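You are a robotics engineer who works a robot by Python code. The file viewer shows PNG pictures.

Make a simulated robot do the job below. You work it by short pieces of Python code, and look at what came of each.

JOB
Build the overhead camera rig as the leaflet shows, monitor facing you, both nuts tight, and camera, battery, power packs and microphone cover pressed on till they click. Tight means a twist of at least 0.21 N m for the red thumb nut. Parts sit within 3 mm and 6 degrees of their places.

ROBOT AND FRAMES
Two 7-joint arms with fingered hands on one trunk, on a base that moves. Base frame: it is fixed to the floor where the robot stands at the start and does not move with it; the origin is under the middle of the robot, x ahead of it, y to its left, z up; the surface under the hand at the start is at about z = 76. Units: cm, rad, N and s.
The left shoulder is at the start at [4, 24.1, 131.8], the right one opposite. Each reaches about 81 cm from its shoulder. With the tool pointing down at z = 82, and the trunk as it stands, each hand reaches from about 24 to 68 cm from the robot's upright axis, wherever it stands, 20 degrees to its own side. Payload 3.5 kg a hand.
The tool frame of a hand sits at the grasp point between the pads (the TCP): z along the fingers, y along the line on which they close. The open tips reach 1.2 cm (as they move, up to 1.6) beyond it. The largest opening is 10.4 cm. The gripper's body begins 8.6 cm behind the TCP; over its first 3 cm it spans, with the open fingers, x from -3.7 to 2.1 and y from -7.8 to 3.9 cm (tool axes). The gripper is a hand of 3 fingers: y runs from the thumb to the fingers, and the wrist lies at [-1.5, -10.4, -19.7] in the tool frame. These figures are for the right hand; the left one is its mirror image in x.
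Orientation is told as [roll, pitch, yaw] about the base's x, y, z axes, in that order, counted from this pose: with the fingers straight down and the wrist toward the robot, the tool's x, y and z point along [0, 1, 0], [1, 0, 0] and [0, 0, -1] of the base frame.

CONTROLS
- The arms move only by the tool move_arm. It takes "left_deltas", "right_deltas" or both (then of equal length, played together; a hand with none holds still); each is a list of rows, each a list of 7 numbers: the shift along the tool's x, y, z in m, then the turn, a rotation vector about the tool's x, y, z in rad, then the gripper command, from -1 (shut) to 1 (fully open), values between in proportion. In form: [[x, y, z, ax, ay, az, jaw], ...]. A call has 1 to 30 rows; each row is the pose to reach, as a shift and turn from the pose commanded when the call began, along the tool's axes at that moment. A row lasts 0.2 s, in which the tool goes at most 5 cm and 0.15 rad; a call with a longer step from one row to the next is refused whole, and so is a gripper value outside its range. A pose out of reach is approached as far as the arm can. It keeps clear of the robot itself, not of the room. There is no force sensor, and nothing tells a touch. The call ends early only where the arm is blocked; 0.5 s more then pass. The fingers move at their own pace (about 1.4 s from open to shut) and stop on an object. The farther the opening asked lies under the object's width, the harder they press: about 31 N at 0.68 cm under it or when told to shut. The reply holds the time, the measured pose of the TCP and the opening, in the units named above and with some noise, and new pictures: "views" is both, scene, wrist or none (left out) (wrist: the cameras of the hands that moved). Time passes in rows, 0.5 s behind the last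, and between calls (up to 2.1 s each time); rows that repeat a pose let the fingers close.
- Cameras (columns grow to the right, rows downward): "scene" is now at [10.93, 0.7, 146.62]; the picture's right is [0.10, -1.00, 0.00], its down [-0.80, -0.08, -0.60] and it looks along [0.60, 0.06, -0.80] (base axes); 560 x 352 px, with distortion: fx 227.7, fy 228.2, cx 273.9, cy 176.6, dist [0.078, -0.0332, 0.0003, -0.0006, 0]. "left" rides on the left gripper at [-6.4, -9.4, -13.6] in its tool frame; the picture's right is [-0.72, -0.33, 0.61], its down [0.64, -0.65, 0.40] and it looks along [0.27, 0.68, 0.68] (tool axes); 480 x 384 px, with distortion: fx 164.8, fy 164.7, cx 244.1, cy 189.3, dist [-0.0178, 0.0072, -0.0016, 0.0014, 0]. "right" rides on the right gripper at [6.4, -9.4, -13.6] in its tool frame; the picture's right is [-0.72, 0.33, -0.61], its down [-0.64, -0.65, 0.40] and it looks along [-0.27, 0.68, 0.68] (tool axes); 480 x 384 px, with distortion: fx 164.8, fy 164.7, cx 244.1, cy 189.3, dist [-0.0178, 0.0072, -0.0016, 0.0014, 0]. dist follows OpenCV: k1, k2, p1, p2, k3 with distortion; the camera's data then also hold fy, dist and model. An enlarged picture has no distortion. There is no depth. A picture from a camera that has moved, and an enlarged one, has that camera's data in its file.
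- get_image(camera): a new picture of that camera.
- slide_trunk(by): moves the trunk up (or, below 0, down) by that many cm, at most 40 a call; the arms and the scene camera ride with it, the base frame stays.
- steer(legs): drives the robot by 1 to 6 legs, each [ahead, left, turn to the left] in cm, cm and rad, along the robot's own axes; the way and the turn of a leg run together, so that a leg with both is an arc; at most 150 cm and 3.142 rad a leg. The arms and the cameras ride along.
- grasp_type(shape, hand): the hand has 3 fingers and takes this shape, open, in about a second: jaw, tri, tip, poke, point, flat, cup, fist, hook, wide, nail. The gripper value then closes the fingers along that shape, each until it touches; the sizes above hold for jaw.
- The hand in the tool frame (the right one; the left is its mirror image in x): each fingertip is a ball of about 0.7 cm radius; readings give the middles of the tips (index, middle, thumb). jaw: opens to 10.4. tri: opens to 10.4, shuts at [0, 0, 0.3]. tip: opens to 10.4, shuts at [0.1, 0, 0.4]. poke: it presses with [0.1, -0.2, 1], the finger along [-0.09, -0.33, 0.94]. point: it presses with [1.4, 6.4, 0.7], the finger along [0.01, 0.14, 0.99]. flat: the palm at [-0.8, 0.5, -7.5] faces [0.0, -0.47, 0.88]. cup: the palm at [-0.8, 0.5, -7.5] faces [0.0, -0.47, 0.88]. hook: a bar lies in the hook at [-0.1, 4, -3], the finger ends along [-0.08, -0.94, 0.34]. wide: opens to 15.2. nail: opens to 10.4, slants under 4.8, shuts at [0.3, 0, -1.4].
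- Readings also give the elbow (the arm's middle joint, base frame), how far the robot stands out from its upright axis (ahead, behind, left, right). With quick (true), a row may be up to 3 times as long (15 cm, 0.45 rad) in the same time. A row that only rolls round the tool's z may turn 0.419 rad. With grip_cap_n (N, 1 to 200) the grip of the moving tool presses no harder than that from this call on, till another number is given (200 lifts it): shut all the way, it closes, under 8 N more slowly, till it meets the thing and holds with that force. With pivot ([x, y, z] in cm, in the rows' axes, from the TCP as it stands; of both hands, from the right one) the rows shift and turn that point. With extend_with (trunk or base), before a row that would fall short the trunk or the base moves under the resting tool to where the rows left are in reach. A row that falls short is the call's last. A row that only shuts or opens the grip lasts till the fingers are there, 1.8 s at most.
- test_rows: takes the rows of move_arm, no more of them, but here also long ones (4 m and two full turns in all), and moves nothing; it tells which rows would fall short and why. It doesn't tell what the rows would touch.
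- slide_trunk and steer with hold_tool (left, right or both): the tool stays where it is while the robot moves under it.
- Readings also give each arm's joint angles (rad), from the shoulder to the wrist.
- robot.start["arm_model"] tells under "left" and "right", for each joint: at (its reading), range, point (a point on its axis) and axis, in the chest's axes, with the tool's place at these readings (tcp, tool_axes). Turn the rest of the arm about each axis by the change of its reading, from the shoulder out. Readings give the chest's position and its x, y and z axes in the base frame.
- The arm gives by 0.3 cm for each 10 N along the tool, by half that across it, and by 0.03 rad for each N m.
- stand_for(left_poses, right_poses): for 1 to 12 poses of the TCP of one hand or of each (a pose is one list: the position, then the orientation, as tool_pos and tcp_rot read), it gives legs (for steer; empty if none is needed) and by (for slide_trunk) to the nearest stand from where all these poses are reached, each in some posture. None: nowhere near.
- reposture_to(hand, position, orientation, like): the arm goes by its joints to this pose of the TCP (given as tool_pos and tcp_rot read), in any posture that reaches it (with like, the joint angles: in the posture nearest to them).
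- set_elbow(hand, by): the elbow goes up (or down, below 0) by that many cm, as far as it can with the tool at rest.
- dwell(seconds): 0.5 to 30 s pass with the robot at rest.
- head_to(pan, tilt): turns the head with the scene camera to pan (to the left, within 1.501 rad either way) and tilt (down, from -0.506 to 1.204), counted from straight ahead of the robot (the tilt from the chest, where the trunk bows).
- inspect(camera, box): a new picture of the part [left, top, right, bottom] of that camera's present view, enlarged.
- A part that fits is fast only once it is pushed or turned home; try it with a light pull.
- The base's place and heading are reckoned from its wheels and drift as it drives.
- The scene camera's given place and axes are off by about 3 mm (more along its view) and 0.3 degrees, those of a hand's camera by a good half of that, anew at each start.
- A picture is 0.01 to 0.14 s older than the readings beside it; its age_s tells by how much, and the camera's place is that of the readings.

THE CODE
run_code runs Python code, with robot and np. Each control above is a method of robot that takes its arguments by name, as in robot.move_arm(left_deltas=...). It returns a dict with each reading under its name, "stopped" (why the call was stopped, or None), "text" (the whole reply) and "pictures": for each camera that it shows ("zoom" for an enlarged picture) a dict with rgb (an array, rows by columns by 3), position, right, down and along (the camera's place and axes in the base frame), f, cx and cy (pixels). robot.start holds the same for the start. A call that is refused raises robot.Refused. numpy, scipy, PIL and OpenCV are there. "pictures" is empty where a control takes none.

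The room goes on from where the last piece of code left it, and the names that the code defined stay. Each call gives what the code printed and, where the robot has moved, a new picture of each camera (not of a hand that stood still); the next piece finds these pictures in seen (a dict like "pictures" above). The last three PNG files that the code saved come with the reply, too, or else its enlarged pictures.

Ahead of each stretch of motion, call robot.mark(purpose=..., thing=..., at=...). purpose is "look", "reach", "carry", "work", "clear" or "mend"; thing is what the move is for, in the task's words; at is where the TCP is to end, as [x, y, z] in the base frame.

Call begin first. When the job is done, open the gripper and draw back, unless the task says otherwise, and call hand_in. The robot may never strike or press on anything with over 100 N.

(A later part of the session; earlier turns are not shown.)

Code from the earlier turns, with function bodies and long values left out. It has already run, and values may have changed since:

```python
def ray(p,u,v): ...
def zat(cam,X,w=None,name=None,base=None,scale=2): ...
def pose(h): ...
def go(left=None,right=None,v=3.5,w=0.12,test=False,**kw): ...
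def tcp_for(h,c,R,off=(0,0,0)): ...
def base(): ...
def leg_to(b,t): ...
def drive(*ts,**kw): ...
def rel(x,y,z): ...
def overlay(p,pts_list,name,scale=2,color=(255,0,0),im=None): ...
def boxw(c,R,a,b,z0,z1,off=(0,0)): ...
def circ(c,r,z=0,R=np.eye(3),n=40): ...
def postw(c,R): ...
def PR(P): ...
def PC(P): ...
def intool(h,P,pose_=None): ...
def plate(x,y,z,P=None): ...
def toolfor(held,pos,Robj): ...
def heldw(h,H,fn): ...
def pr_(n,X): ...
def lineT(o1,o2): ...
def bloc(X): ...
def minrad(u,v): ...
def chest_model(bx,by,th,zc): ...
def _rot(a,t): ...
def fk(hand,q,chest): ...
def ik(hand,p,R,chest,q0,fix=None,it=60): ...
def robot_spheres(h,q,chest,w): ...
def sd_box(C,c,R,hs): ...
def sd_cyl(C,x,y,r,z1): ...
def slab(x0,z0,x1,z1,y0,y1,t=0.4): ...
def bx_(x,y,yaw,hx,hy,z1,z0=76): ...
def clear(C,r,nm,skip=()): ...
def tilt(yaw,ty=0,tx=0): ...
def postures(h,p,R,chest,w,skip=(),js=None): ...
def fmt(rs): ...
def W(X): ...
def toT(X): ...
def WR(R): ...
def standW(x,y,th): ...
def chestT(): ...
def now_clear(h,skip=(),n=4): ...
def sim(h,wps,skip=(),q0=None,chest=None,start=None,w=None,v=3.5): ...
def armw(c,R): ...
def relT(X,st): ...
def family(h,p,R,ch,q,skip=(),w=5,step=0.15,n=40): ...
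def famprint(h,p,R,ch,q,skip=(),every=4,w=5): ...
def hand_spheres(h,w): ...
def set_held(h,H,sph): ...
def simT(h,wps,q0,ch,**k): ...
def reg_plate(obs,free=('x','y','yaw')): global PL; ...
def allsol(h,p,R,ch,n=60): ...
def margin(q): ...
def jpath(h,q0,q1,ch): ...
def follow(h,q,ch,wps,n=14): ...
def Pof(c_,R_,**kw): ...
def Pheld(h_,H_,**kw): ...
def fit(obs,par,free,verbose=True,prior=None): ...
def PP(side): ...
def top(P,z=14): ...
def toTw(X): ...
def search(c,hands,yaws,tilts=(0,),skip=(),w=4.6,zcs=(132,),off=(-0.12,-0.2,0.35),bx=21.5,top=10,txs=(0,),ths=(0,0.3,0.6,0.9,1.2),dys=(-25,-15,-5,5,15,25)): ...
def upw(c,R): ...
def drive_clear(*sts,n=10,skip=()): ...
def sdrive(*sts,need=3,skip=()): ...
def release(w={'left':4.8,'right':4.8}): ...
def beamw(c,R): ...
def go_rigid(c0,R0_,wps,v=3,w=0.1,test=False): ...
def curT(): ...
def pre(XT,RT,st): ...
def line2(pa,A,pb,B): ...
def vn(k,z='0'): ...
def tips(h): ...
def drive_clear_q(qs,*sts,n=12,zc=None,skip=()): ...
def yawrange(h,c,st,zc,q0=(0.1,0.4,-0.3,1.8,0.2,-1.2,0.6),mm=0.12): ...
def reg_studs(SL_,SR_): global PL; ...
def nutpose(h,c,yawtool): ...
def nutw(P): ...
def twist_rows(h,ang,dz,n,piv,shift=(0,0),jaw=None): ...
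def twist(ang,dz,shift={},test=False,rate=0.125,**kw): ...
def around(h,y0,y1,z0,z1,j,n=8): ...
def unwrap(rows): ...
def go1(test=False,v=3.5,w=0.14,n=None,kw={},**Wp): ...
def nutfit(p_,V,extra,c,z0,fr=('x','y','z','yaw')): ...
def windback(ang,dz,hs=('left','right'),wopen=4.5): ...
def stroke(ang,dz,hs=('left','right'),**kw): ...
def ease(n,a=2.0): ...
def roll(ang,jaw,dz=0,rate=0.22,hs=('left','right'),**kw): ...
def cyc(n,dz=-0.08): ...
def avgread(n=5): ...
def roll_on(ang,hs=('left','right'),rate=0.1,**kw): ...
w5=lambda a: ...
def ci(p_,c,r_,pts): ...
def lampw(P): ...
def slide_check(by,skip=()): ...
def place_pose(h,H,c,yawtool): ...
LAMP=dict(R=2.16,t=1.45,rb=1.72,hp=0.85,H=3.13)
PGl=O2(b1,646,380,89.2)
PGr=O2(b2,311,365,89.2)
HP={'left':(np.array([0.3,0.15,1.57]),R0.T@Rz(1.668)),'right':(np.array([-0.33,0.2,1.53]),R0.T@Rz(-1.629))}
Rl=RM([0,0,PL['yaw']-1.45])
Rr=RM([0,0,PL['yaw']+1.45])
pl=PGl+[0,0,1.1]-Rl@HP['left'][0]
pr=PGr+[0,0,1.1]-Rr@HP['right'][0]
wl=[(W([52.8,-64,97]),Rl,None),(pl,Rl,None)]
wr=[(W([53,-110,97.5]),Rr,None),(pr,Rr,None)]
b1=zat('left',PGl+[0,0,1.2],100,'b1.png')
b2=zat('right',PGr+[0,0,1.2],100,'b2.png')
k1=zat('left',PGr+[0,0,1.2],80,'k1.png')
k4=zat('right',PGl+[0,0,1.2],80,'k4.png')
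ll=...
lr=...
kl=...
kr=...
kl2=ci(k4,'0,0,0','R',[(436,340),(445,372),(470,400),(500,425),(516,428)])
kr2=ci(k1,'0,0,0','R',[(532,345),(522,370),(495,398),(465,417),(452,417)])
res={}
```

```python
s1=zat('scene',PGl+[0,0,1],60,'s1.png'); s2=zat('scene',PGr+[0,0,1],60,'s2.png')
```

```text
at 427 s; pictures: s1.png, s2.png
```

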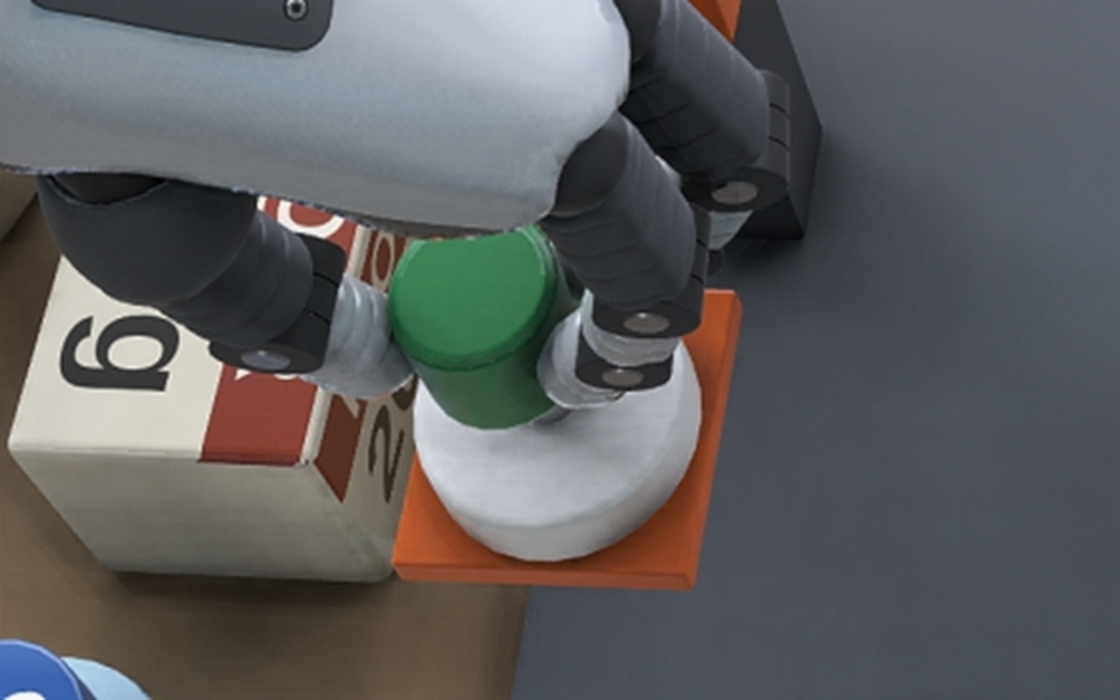

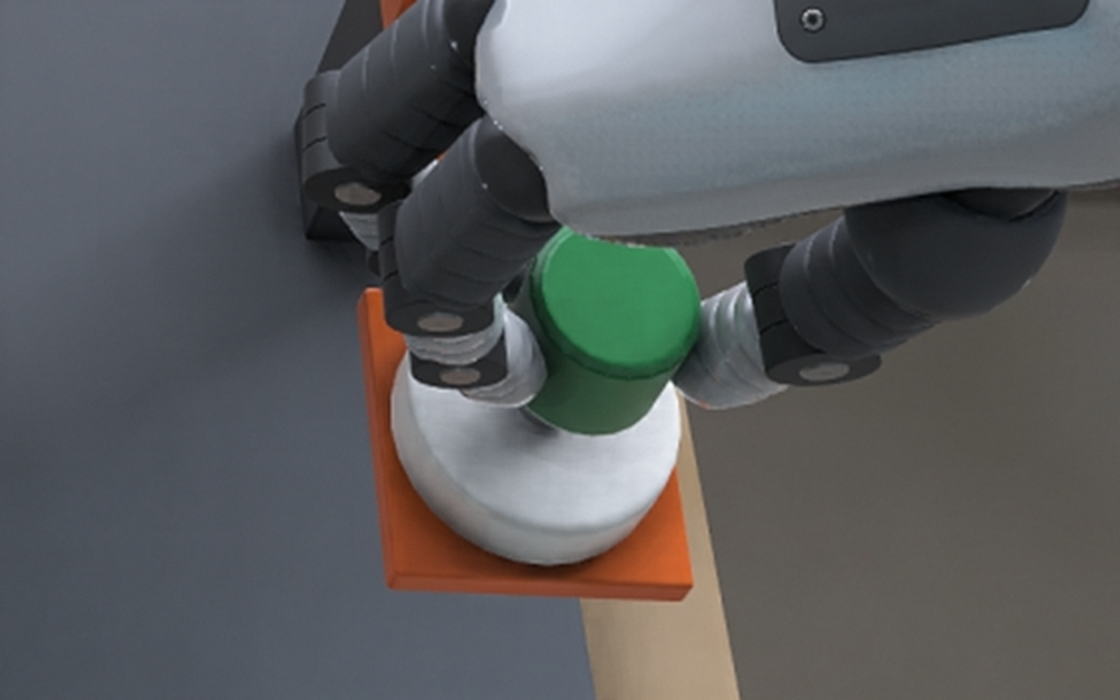

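```python
def relfit(views,PA,PB):
    """views: list of (obsA,obsB); each view gives the offset B-A across its ray. returns least-squares 3D offset"""
    A=np.zeros((3,3)); b=np.zeros(3); rows=[]
    for oa,ob_ in views:
        cam=oa[0][0]; d=PC(PB)-cam['position']; d/=np.linalg.norm(d); k=int(np.argmax(np.abs(d))); fr=[n for i_,n in enumerate('xyz') if i_!=k]
        a_=fit(oa,PA,fr,verbose=False); b_=fit(ob_,PB,fr,verbose=False); off=PC(b_)-PC(a_); M=np.eye(3)-np.outer(d,d)
        A+=M; b+=M@off; rows.append((M,off))
    x=np.linalg.solve(A,b); print('offset',x.round(2),'res',[float(np.linalg.norm(M@(x-o_)).round(2)) for M,o_ in rows]); return x
sl=ci(s1,'0,0,-t','R',[(440,505),(480,548),(540,561),(600,548),(660,503),(693,455),(702,410)])+ci(s1,'0,0,0','R',[(414,420),(420,455)])
sk=ci(s1,'0,0,H-ch','R',[(389,300),(400,262),(400,343),(440,370),(490,366),(535,335),(558,285),(548,240)])+ci(s1,'0,0,0.08','R',[(440,405),(470,425),(505,428),(540,417)])
sr=ci(s2,'0,0,-t','R',[(391,410),(402,460),(440,515),(490,553),(550,565),(610,548),(650,510)])+ci(s2,'0,0,0','R',[(680,425),(672,465)])
skr=ci(s2,'0,0,H-ch','R',[(700,305),(688,265),(690,348),(650,377),(600,374),(555,343),(530,293),(542,245)])+ci(s2,'0,0,0.08','R',[(650,412),(620,432),(585,434),(550,424)])
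OFF={}
for h,vs in(('left',[(ll,kl),(sl,sk),([(k4,'0,0,hp',433,430)],[(p_,['circ','0,0,0.08','R'],u,v) for p_,_,u,v in kl2])]),('right',[(lr,kr),(sr,skr),([(k1,'0,0,hp',527,418)],[(p_,['circ','0,0,0.08','R'],u,v) for p_,_,u,v in kr2])])):
    OFF[h]=relfit(vs,dict(res[h][0],z=88.5),dict(res[h][2],R=1.29,H=2.5))
```

```text
offset [-0.04  0.25  2.06] res [0.05, 0.03, 0.04]
offset [-0.08 -0.15  1.95] res [0.02, 0.05, 0.06]
at 427 s; pictures: none, as the robot has not moved
```

```python
pl0,Rl0=pose('left'); pr0,Rr0=pose('right'); dl=-OFF['left']*[1,1,0]; dr=-OFF['right']*[1,1,0]
Z0={'left':pl0[2]-OFF['left'][2],'right':pr0[2]-OFF['right'][2]}; print('seated TCP z',Z0)
go(left=[(pl0+dl+[0,0,-0.8],None,None),(pl0+dl+[0,0,-1.8],None,None)],right=[(pr0+dr+[0,0,-0.7],None,None),(pr0+dr+[0,0,-1.7],None,None)],v=0.5,grip_cap_n=20)
b1=zat('left',PGl+[0,0,0.5],100,'b1.png'); k1=zat('left',PGr+[0,0,0.5],60,'k1.png'); k4=zat('right',PGl+[0,0,0.5],60,'k4.png')
```

```text
seated TCP z {'left': np.float64(90.00290704024081), 'right': np.float64(89.90924440002021)}
left at [56.7, -65.71, 90.59] [0.0, -0.007, -1.416] w 1.78 err [-0.06 -0.1   0.33]
right at [58.13, -102.43, 90.35] [0.0, -0.002, 1.481] w 1.9 err [ 0.   -0.02  0.19]
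at 429 s; pictures: scene, right, left, b1.png, k1.png, k4.png
```

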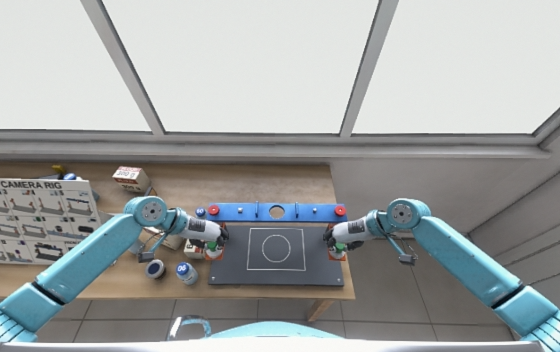

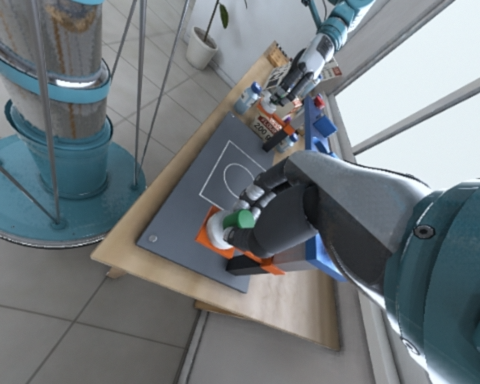

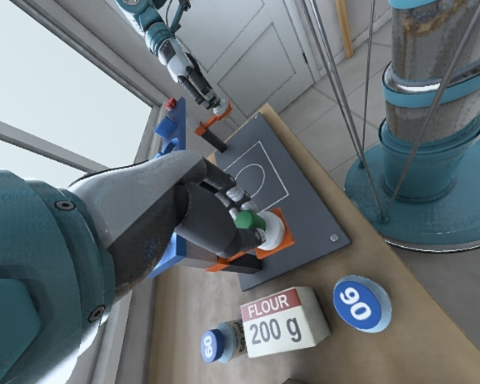

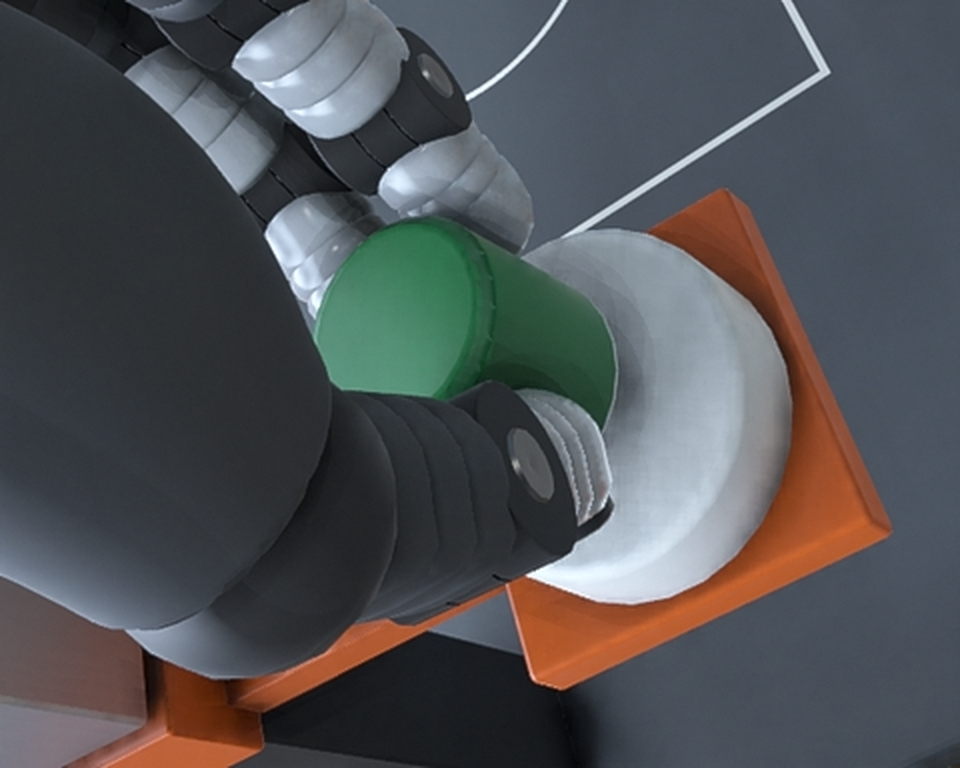

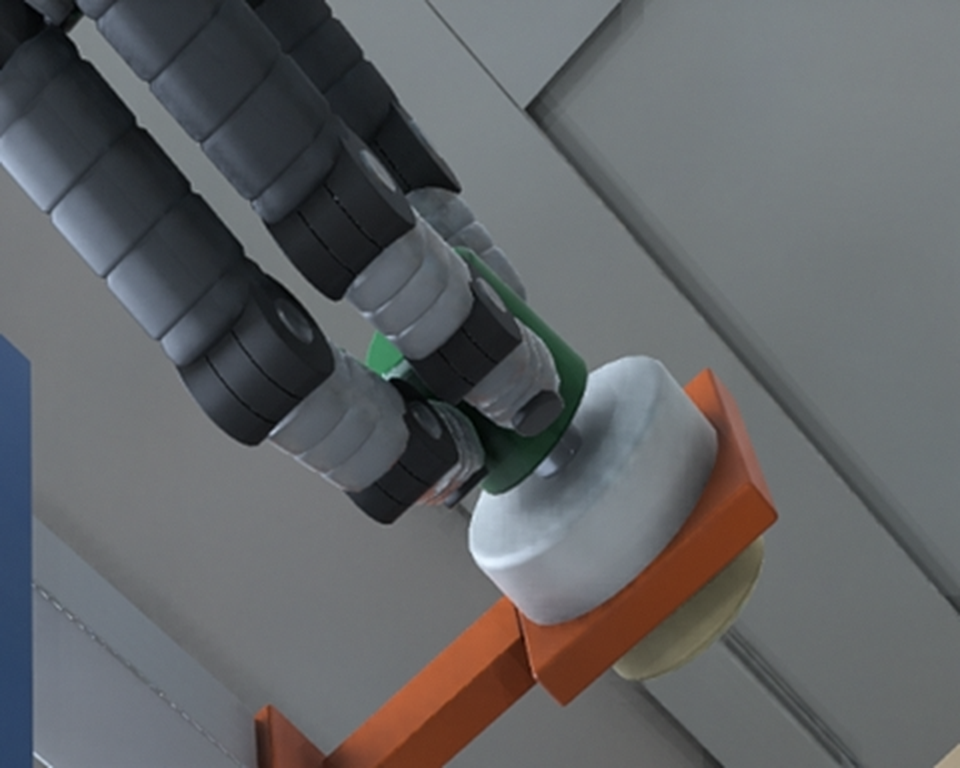

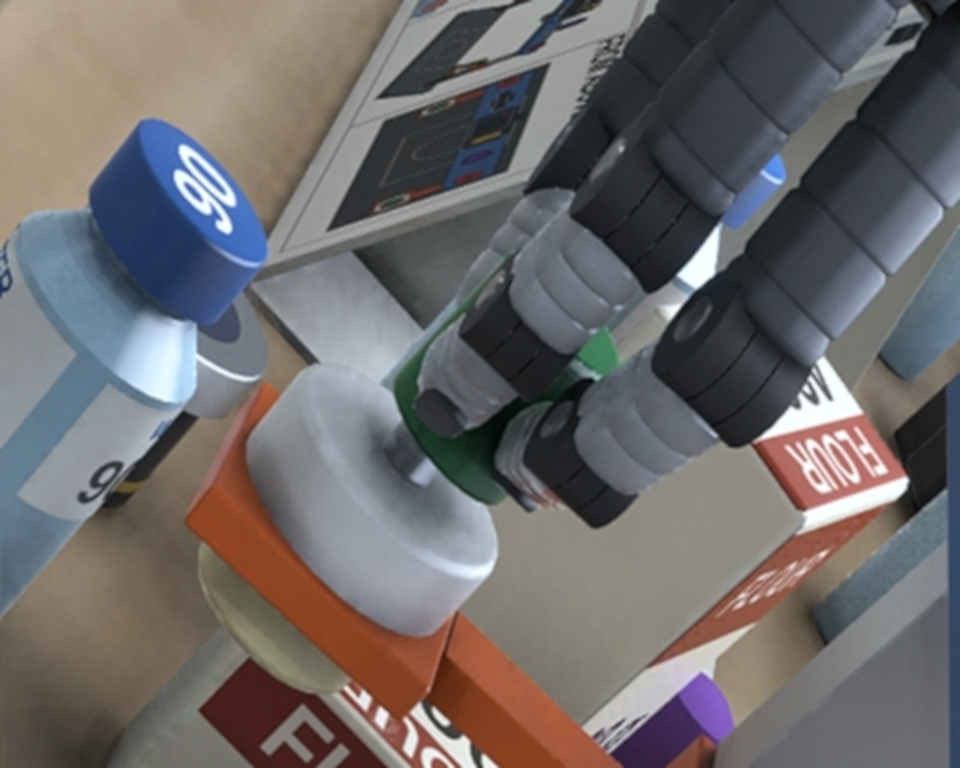

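```python
b2=zat('right',PGr+[0,0,0.5],100,'b2.png'); s1=zat('scene',PGl+[0,0,1],60,'s1.png'); s2=zat('scene',PGr+[0,0,1],60,'s2.png')
```

```text
at 429 s; pictures: b2.png, s1.png, s2.png
```

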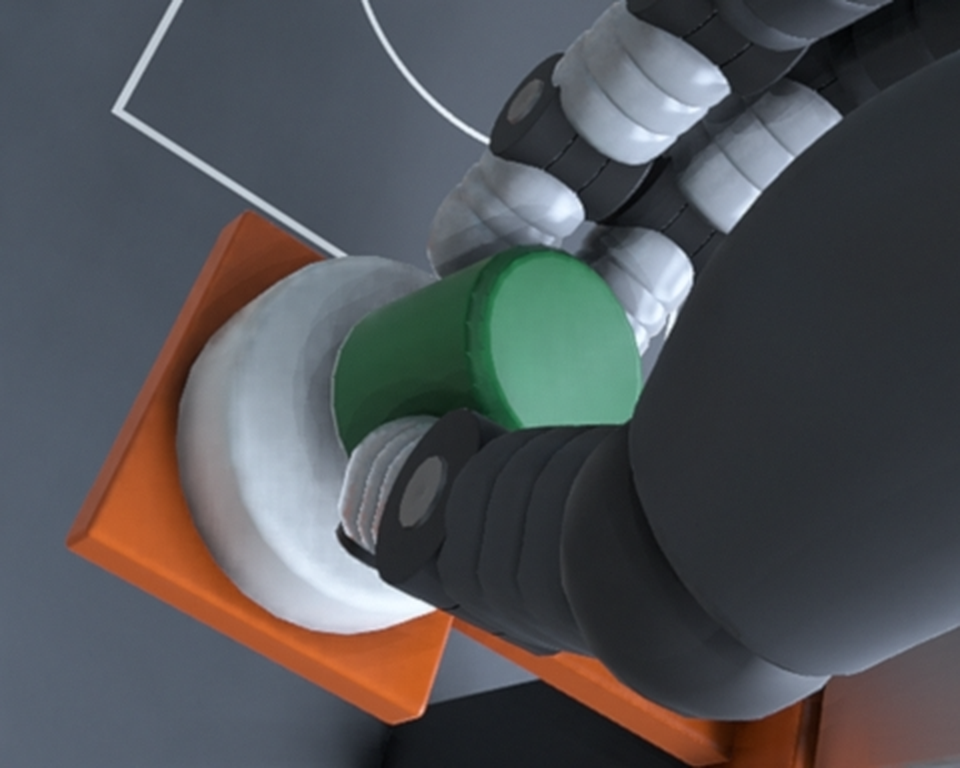

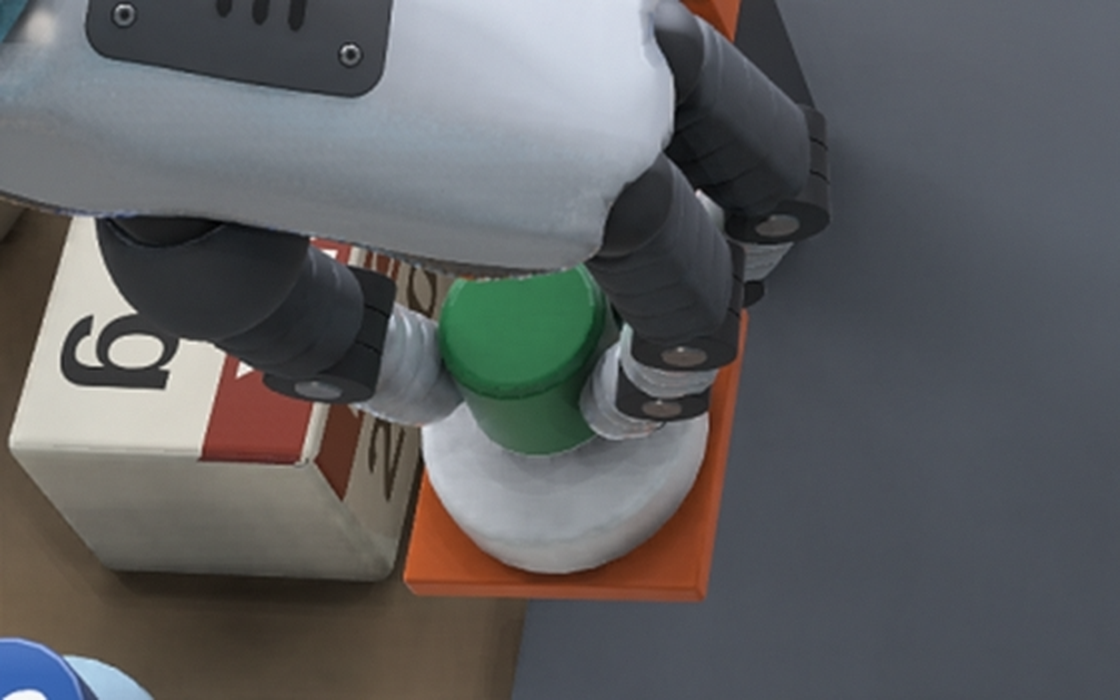

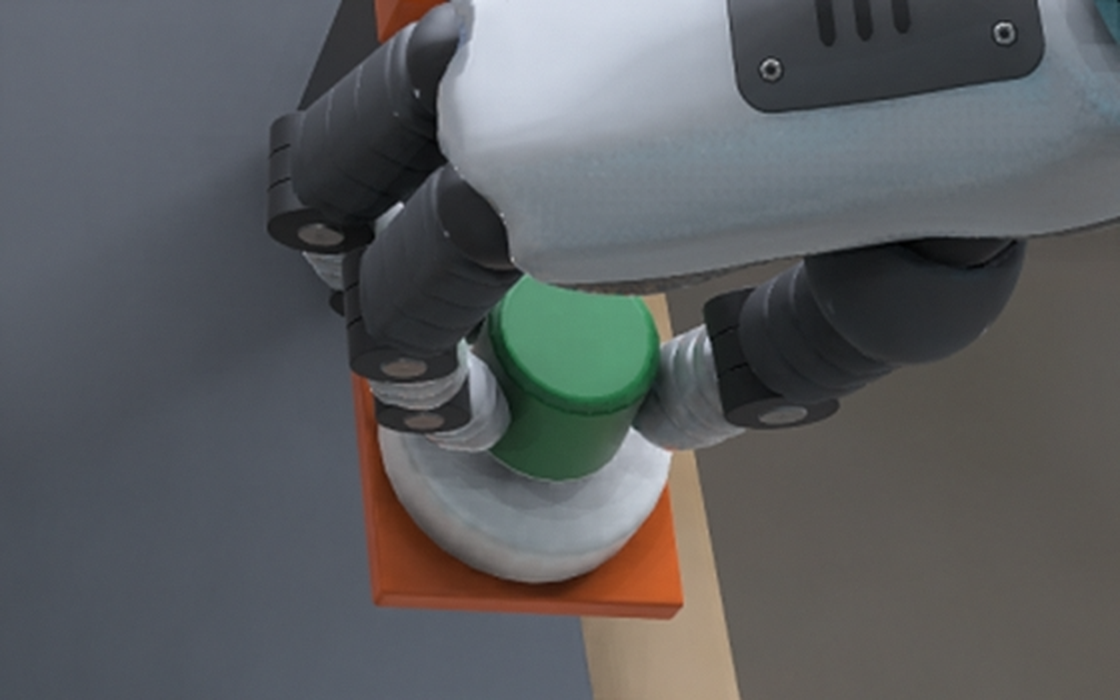

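```python
ll=ci(b1,'0,0,0','R',[(525,256),(575,232),(630,231)])+ci(b1,'0,0,-t','R',[(760,312),(787,370),(792,430),(770,505),(725,568),(660,602),(605,602),(555,588)])
kl=ci(b1,'0,0,H-ch','R',[(314,335),(326,290),(360,245),(405,220),(450,220),(485,255),(497,305),(485,365)])+ci(b1,'0,0,0.08','R',[(602,312),(617,355),(617,395),(604,428)])
lr=ci(b2,'0,0,0','R',[(435,275),(385,258),(335,257)])+ci(b2,'0,0,-t','R',[(208,335),(182,392),(177,450),(197,528),(248,600),(325,633),(395,626)])
kr=ci(b2,'0,0,H-ch','R',[(540,247),(503,254),(475,287),(465,340),(480,395),(590,265),(625,315),(641,380)])+ci(b2,'0,0,0.08','R',[(347,338),(333,378),(333,420),(346,455)])
sl=ci(s1,'0,0,-t','R',[(448,517),(490,560),(555,574),(615,558),(672,515),(702,465),(709,425)])+ci(s1,'0,0,0','R',[(421,435),(427,468)])
sk=ci(s1,'0,0,H-ch','R',[(440,330),(450,293),(450,372),(490,397),(540,393),(585,362),(607,315)])+ci(s1,'0,0,0.08','R',[(485,432),(512,451),(548,455),(585,442)])
sr=ci(s2,'0,0,-t','R',[(378,430),(388,478),(428,535),(478,572),(540,583),(598,565),(638,527)])+ci(s2,'0,0,0','R',[(672,452),(662,487)])
skr=ci(s2,'0,0,H-ch','R',[(660,342),(648,302),(650,386),(610,413),(560,409),(515,378),(490,328)])+ci(s2,'0,0,0.08','R',[(613,460),(585,478),(548,480),(510,468)])
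kl2=ci(k4,'0,0,0.08','R',[(395,385),(402,420),(430,460),(470,495),(492,504)]); ll2=ci(k4,'0,0,0','R',[(330,364),(380,385),(492,525),(496,560)])+ci(k4,'0,0,-t','R',[(247,450),(262,490),(310,560),(380,622),(420,636)])
kr2=ci(k1,'0,0,0.08','R',[(587,372),(580,410),(548,455),(510,488),(490,493)]); lr2=ci(k1,'0,0,0','R',[(640,356),(595,372),(475,505),(470,545)])+ci(k1,'0,0,-t','R',[(718,440),(705,490),(655,560),(590,612),(545,624)])
for h,vs in(('left',[(ll,kl),(sl,sk),(ll2,kl2)]),('right',[(lr,kr),(sr,skr),(lr2,kr2)])):
    OFF[h]=relfit(vs,dict(res[h][0],z=88.25),dict(res[h][2],z=89.1,R=1.29,H=2.5))
```

```text
offset [ 0.21 -0.05  0.71] res [0.03, 0.07, 0.04]
offset [ 0.05 -0.03  0.57] res [0.02, 0.03, 0.05]
at 429 s; pictures: none, as the robot has not moved
```

```python
robot.mark(purpose='work',thing='green power packs',at=[56.6,-65.7,89.7])
pl0,Rl0=pose('left'); pr0,Rr0=pose('right')
go(left=[(pl0+[-0.05,0,0.4],None,None),(pl0+[-0.17,0.03,0.35],None,None),(pl0+[-0.2,0.03,-0.8],None,None)],right=[(pr0+[0,0,0.0],None,None),(pr0+[0,0,-0.02],None,None),(pr0+[-0.06,0,-0.8],None,None)],v=0.35)
k1=zat('left',PGr+[0,0,0.3],60,'k1.png'); k4=zat('right',PGl+[0,0,0.3],60,'k4.png')
```

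```text
left at [56.45, -65.63, 89.91] [0.0, -0.007, -1.417] w 1.81 err [-0.05  0.05  0.12]
right at [57.95, -102.4, 89.89] [-0.003, -0.006, 1.481] w 1.86 err [-0.12  0.03  0.34]
at 431 s; pictures: scene, right, left, k1.png, k4.png
```

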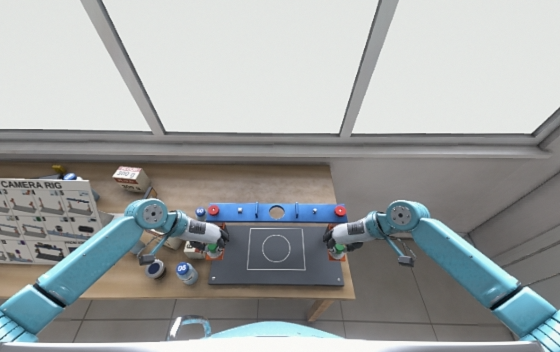

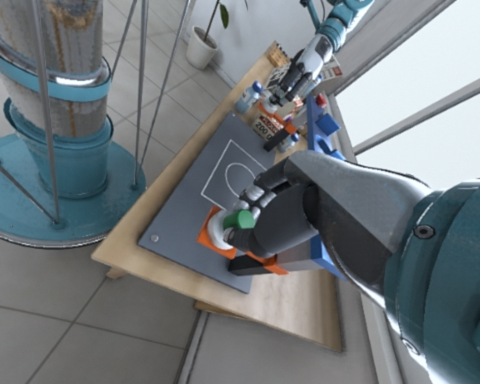

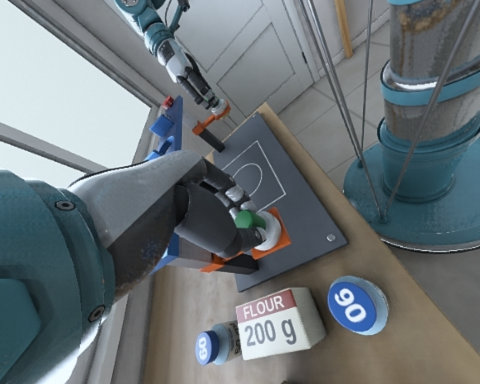

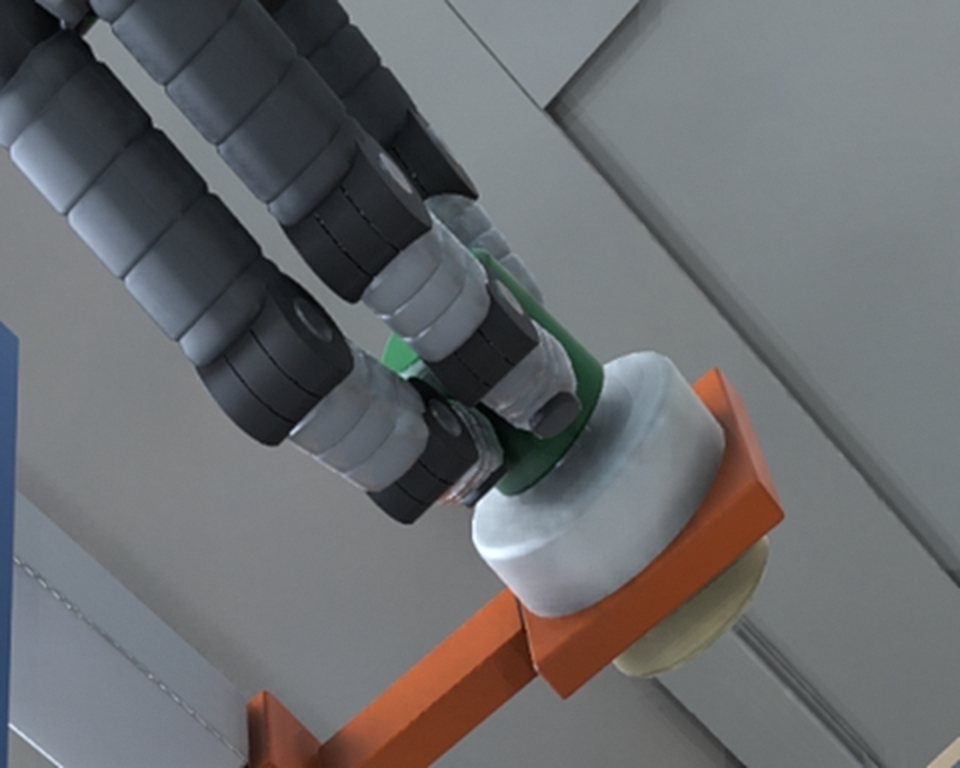

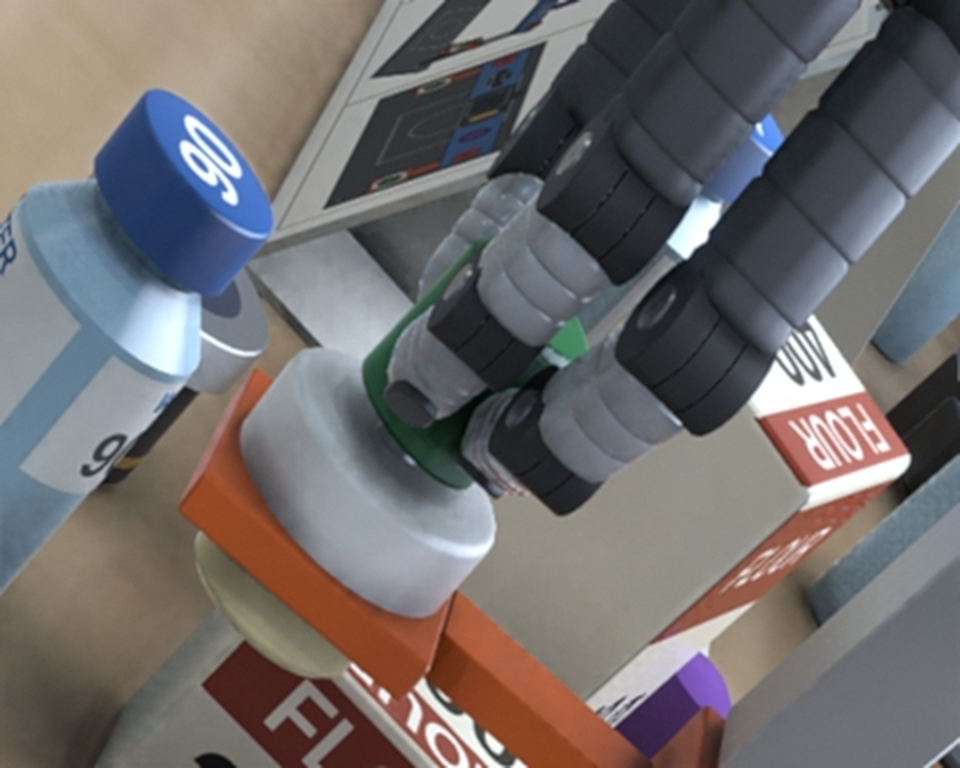

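```python
pl0,Rl0=pose('left'); pr0,Rr0=pose('right')
go(left=[(pl0+[-0.04,0,-0.6],None,None)],right=[(pr0+[-0.04,0,-0.55],None,None)],v=0.3)
k1=zat('left',PGr+[0,0,0.1],60,'k1.png'); k4=zat('right',PGl+[0,0,0.1],60,'k4.png'); b1=zat('left',PGl+[0,0,0],100,'b1.png')
```

```text
left at [56.39, -65.59, 89.46] [0.002, -0.009, -1.417] w 1.77 err [-0.02  0.04  0.15]
right at [57.78, -102.3, 89.56] [-0.005, -0.004, 1.481] w 1.89 err [-0.13  0.1   0.22]
at 432 s; pictures: scene, left, k1.png, k4.png, b1.png
```

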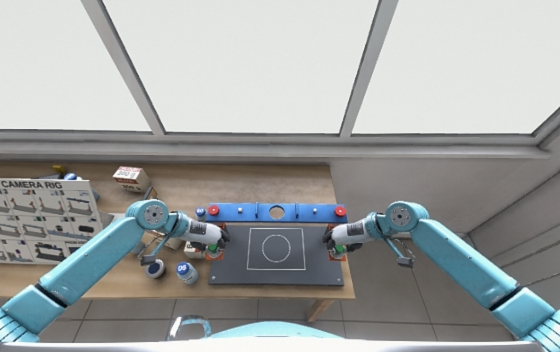

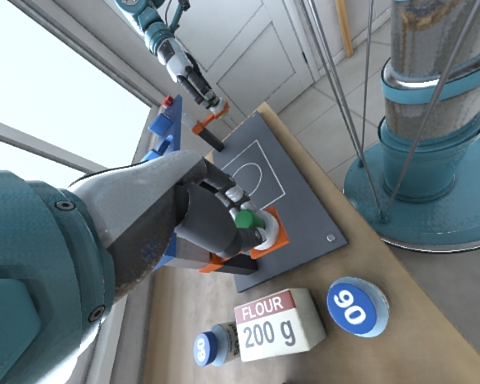

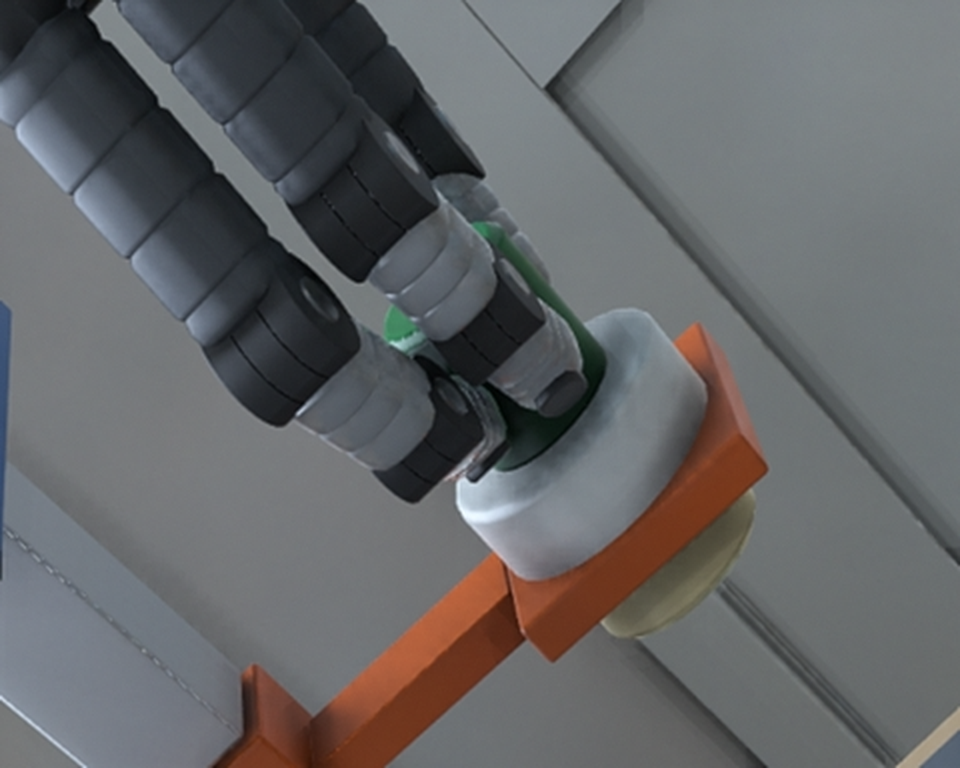

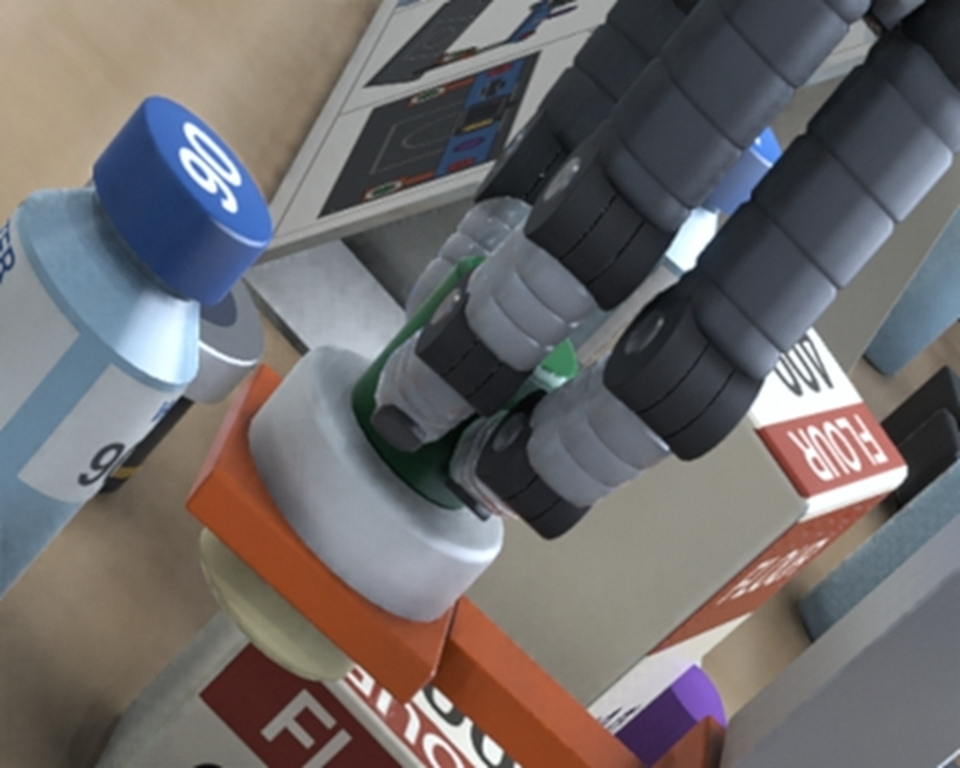

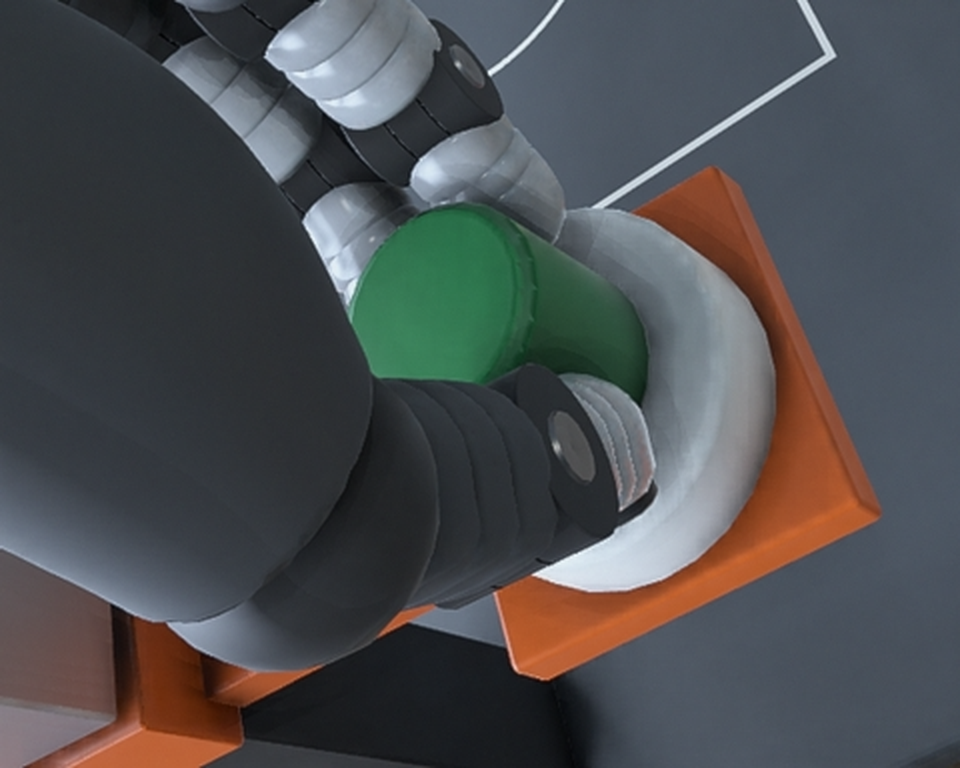

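```python
pl0,Rl0=pose('left'); pr0,Rr0=pose('right')
go(left=[(pl0+[0.22,0,1.6],None,None)],right=[(pr0+[0.22,0,1.6],None,None)],v=0.6)
k1=zat('left',PGr+[0,0,0.1],60,'k1.png'); k4=zat('right',PGl+[0,0,0.1],60,'k4.png')
```

```text
left at [56.87, -65.47, 90.66] [-0.004, -0.004, -1.415] w 1.73 err [ 0.26  0.12 -0.4 ]
right at [58.33, -102.33, 90.46] [0.0, -0.002, 1.48] w 1.86 err [ 0.33 -0.03 -0.7 ]
at 433 s; pictures: scene, right, left, k1.png, k4.png
```

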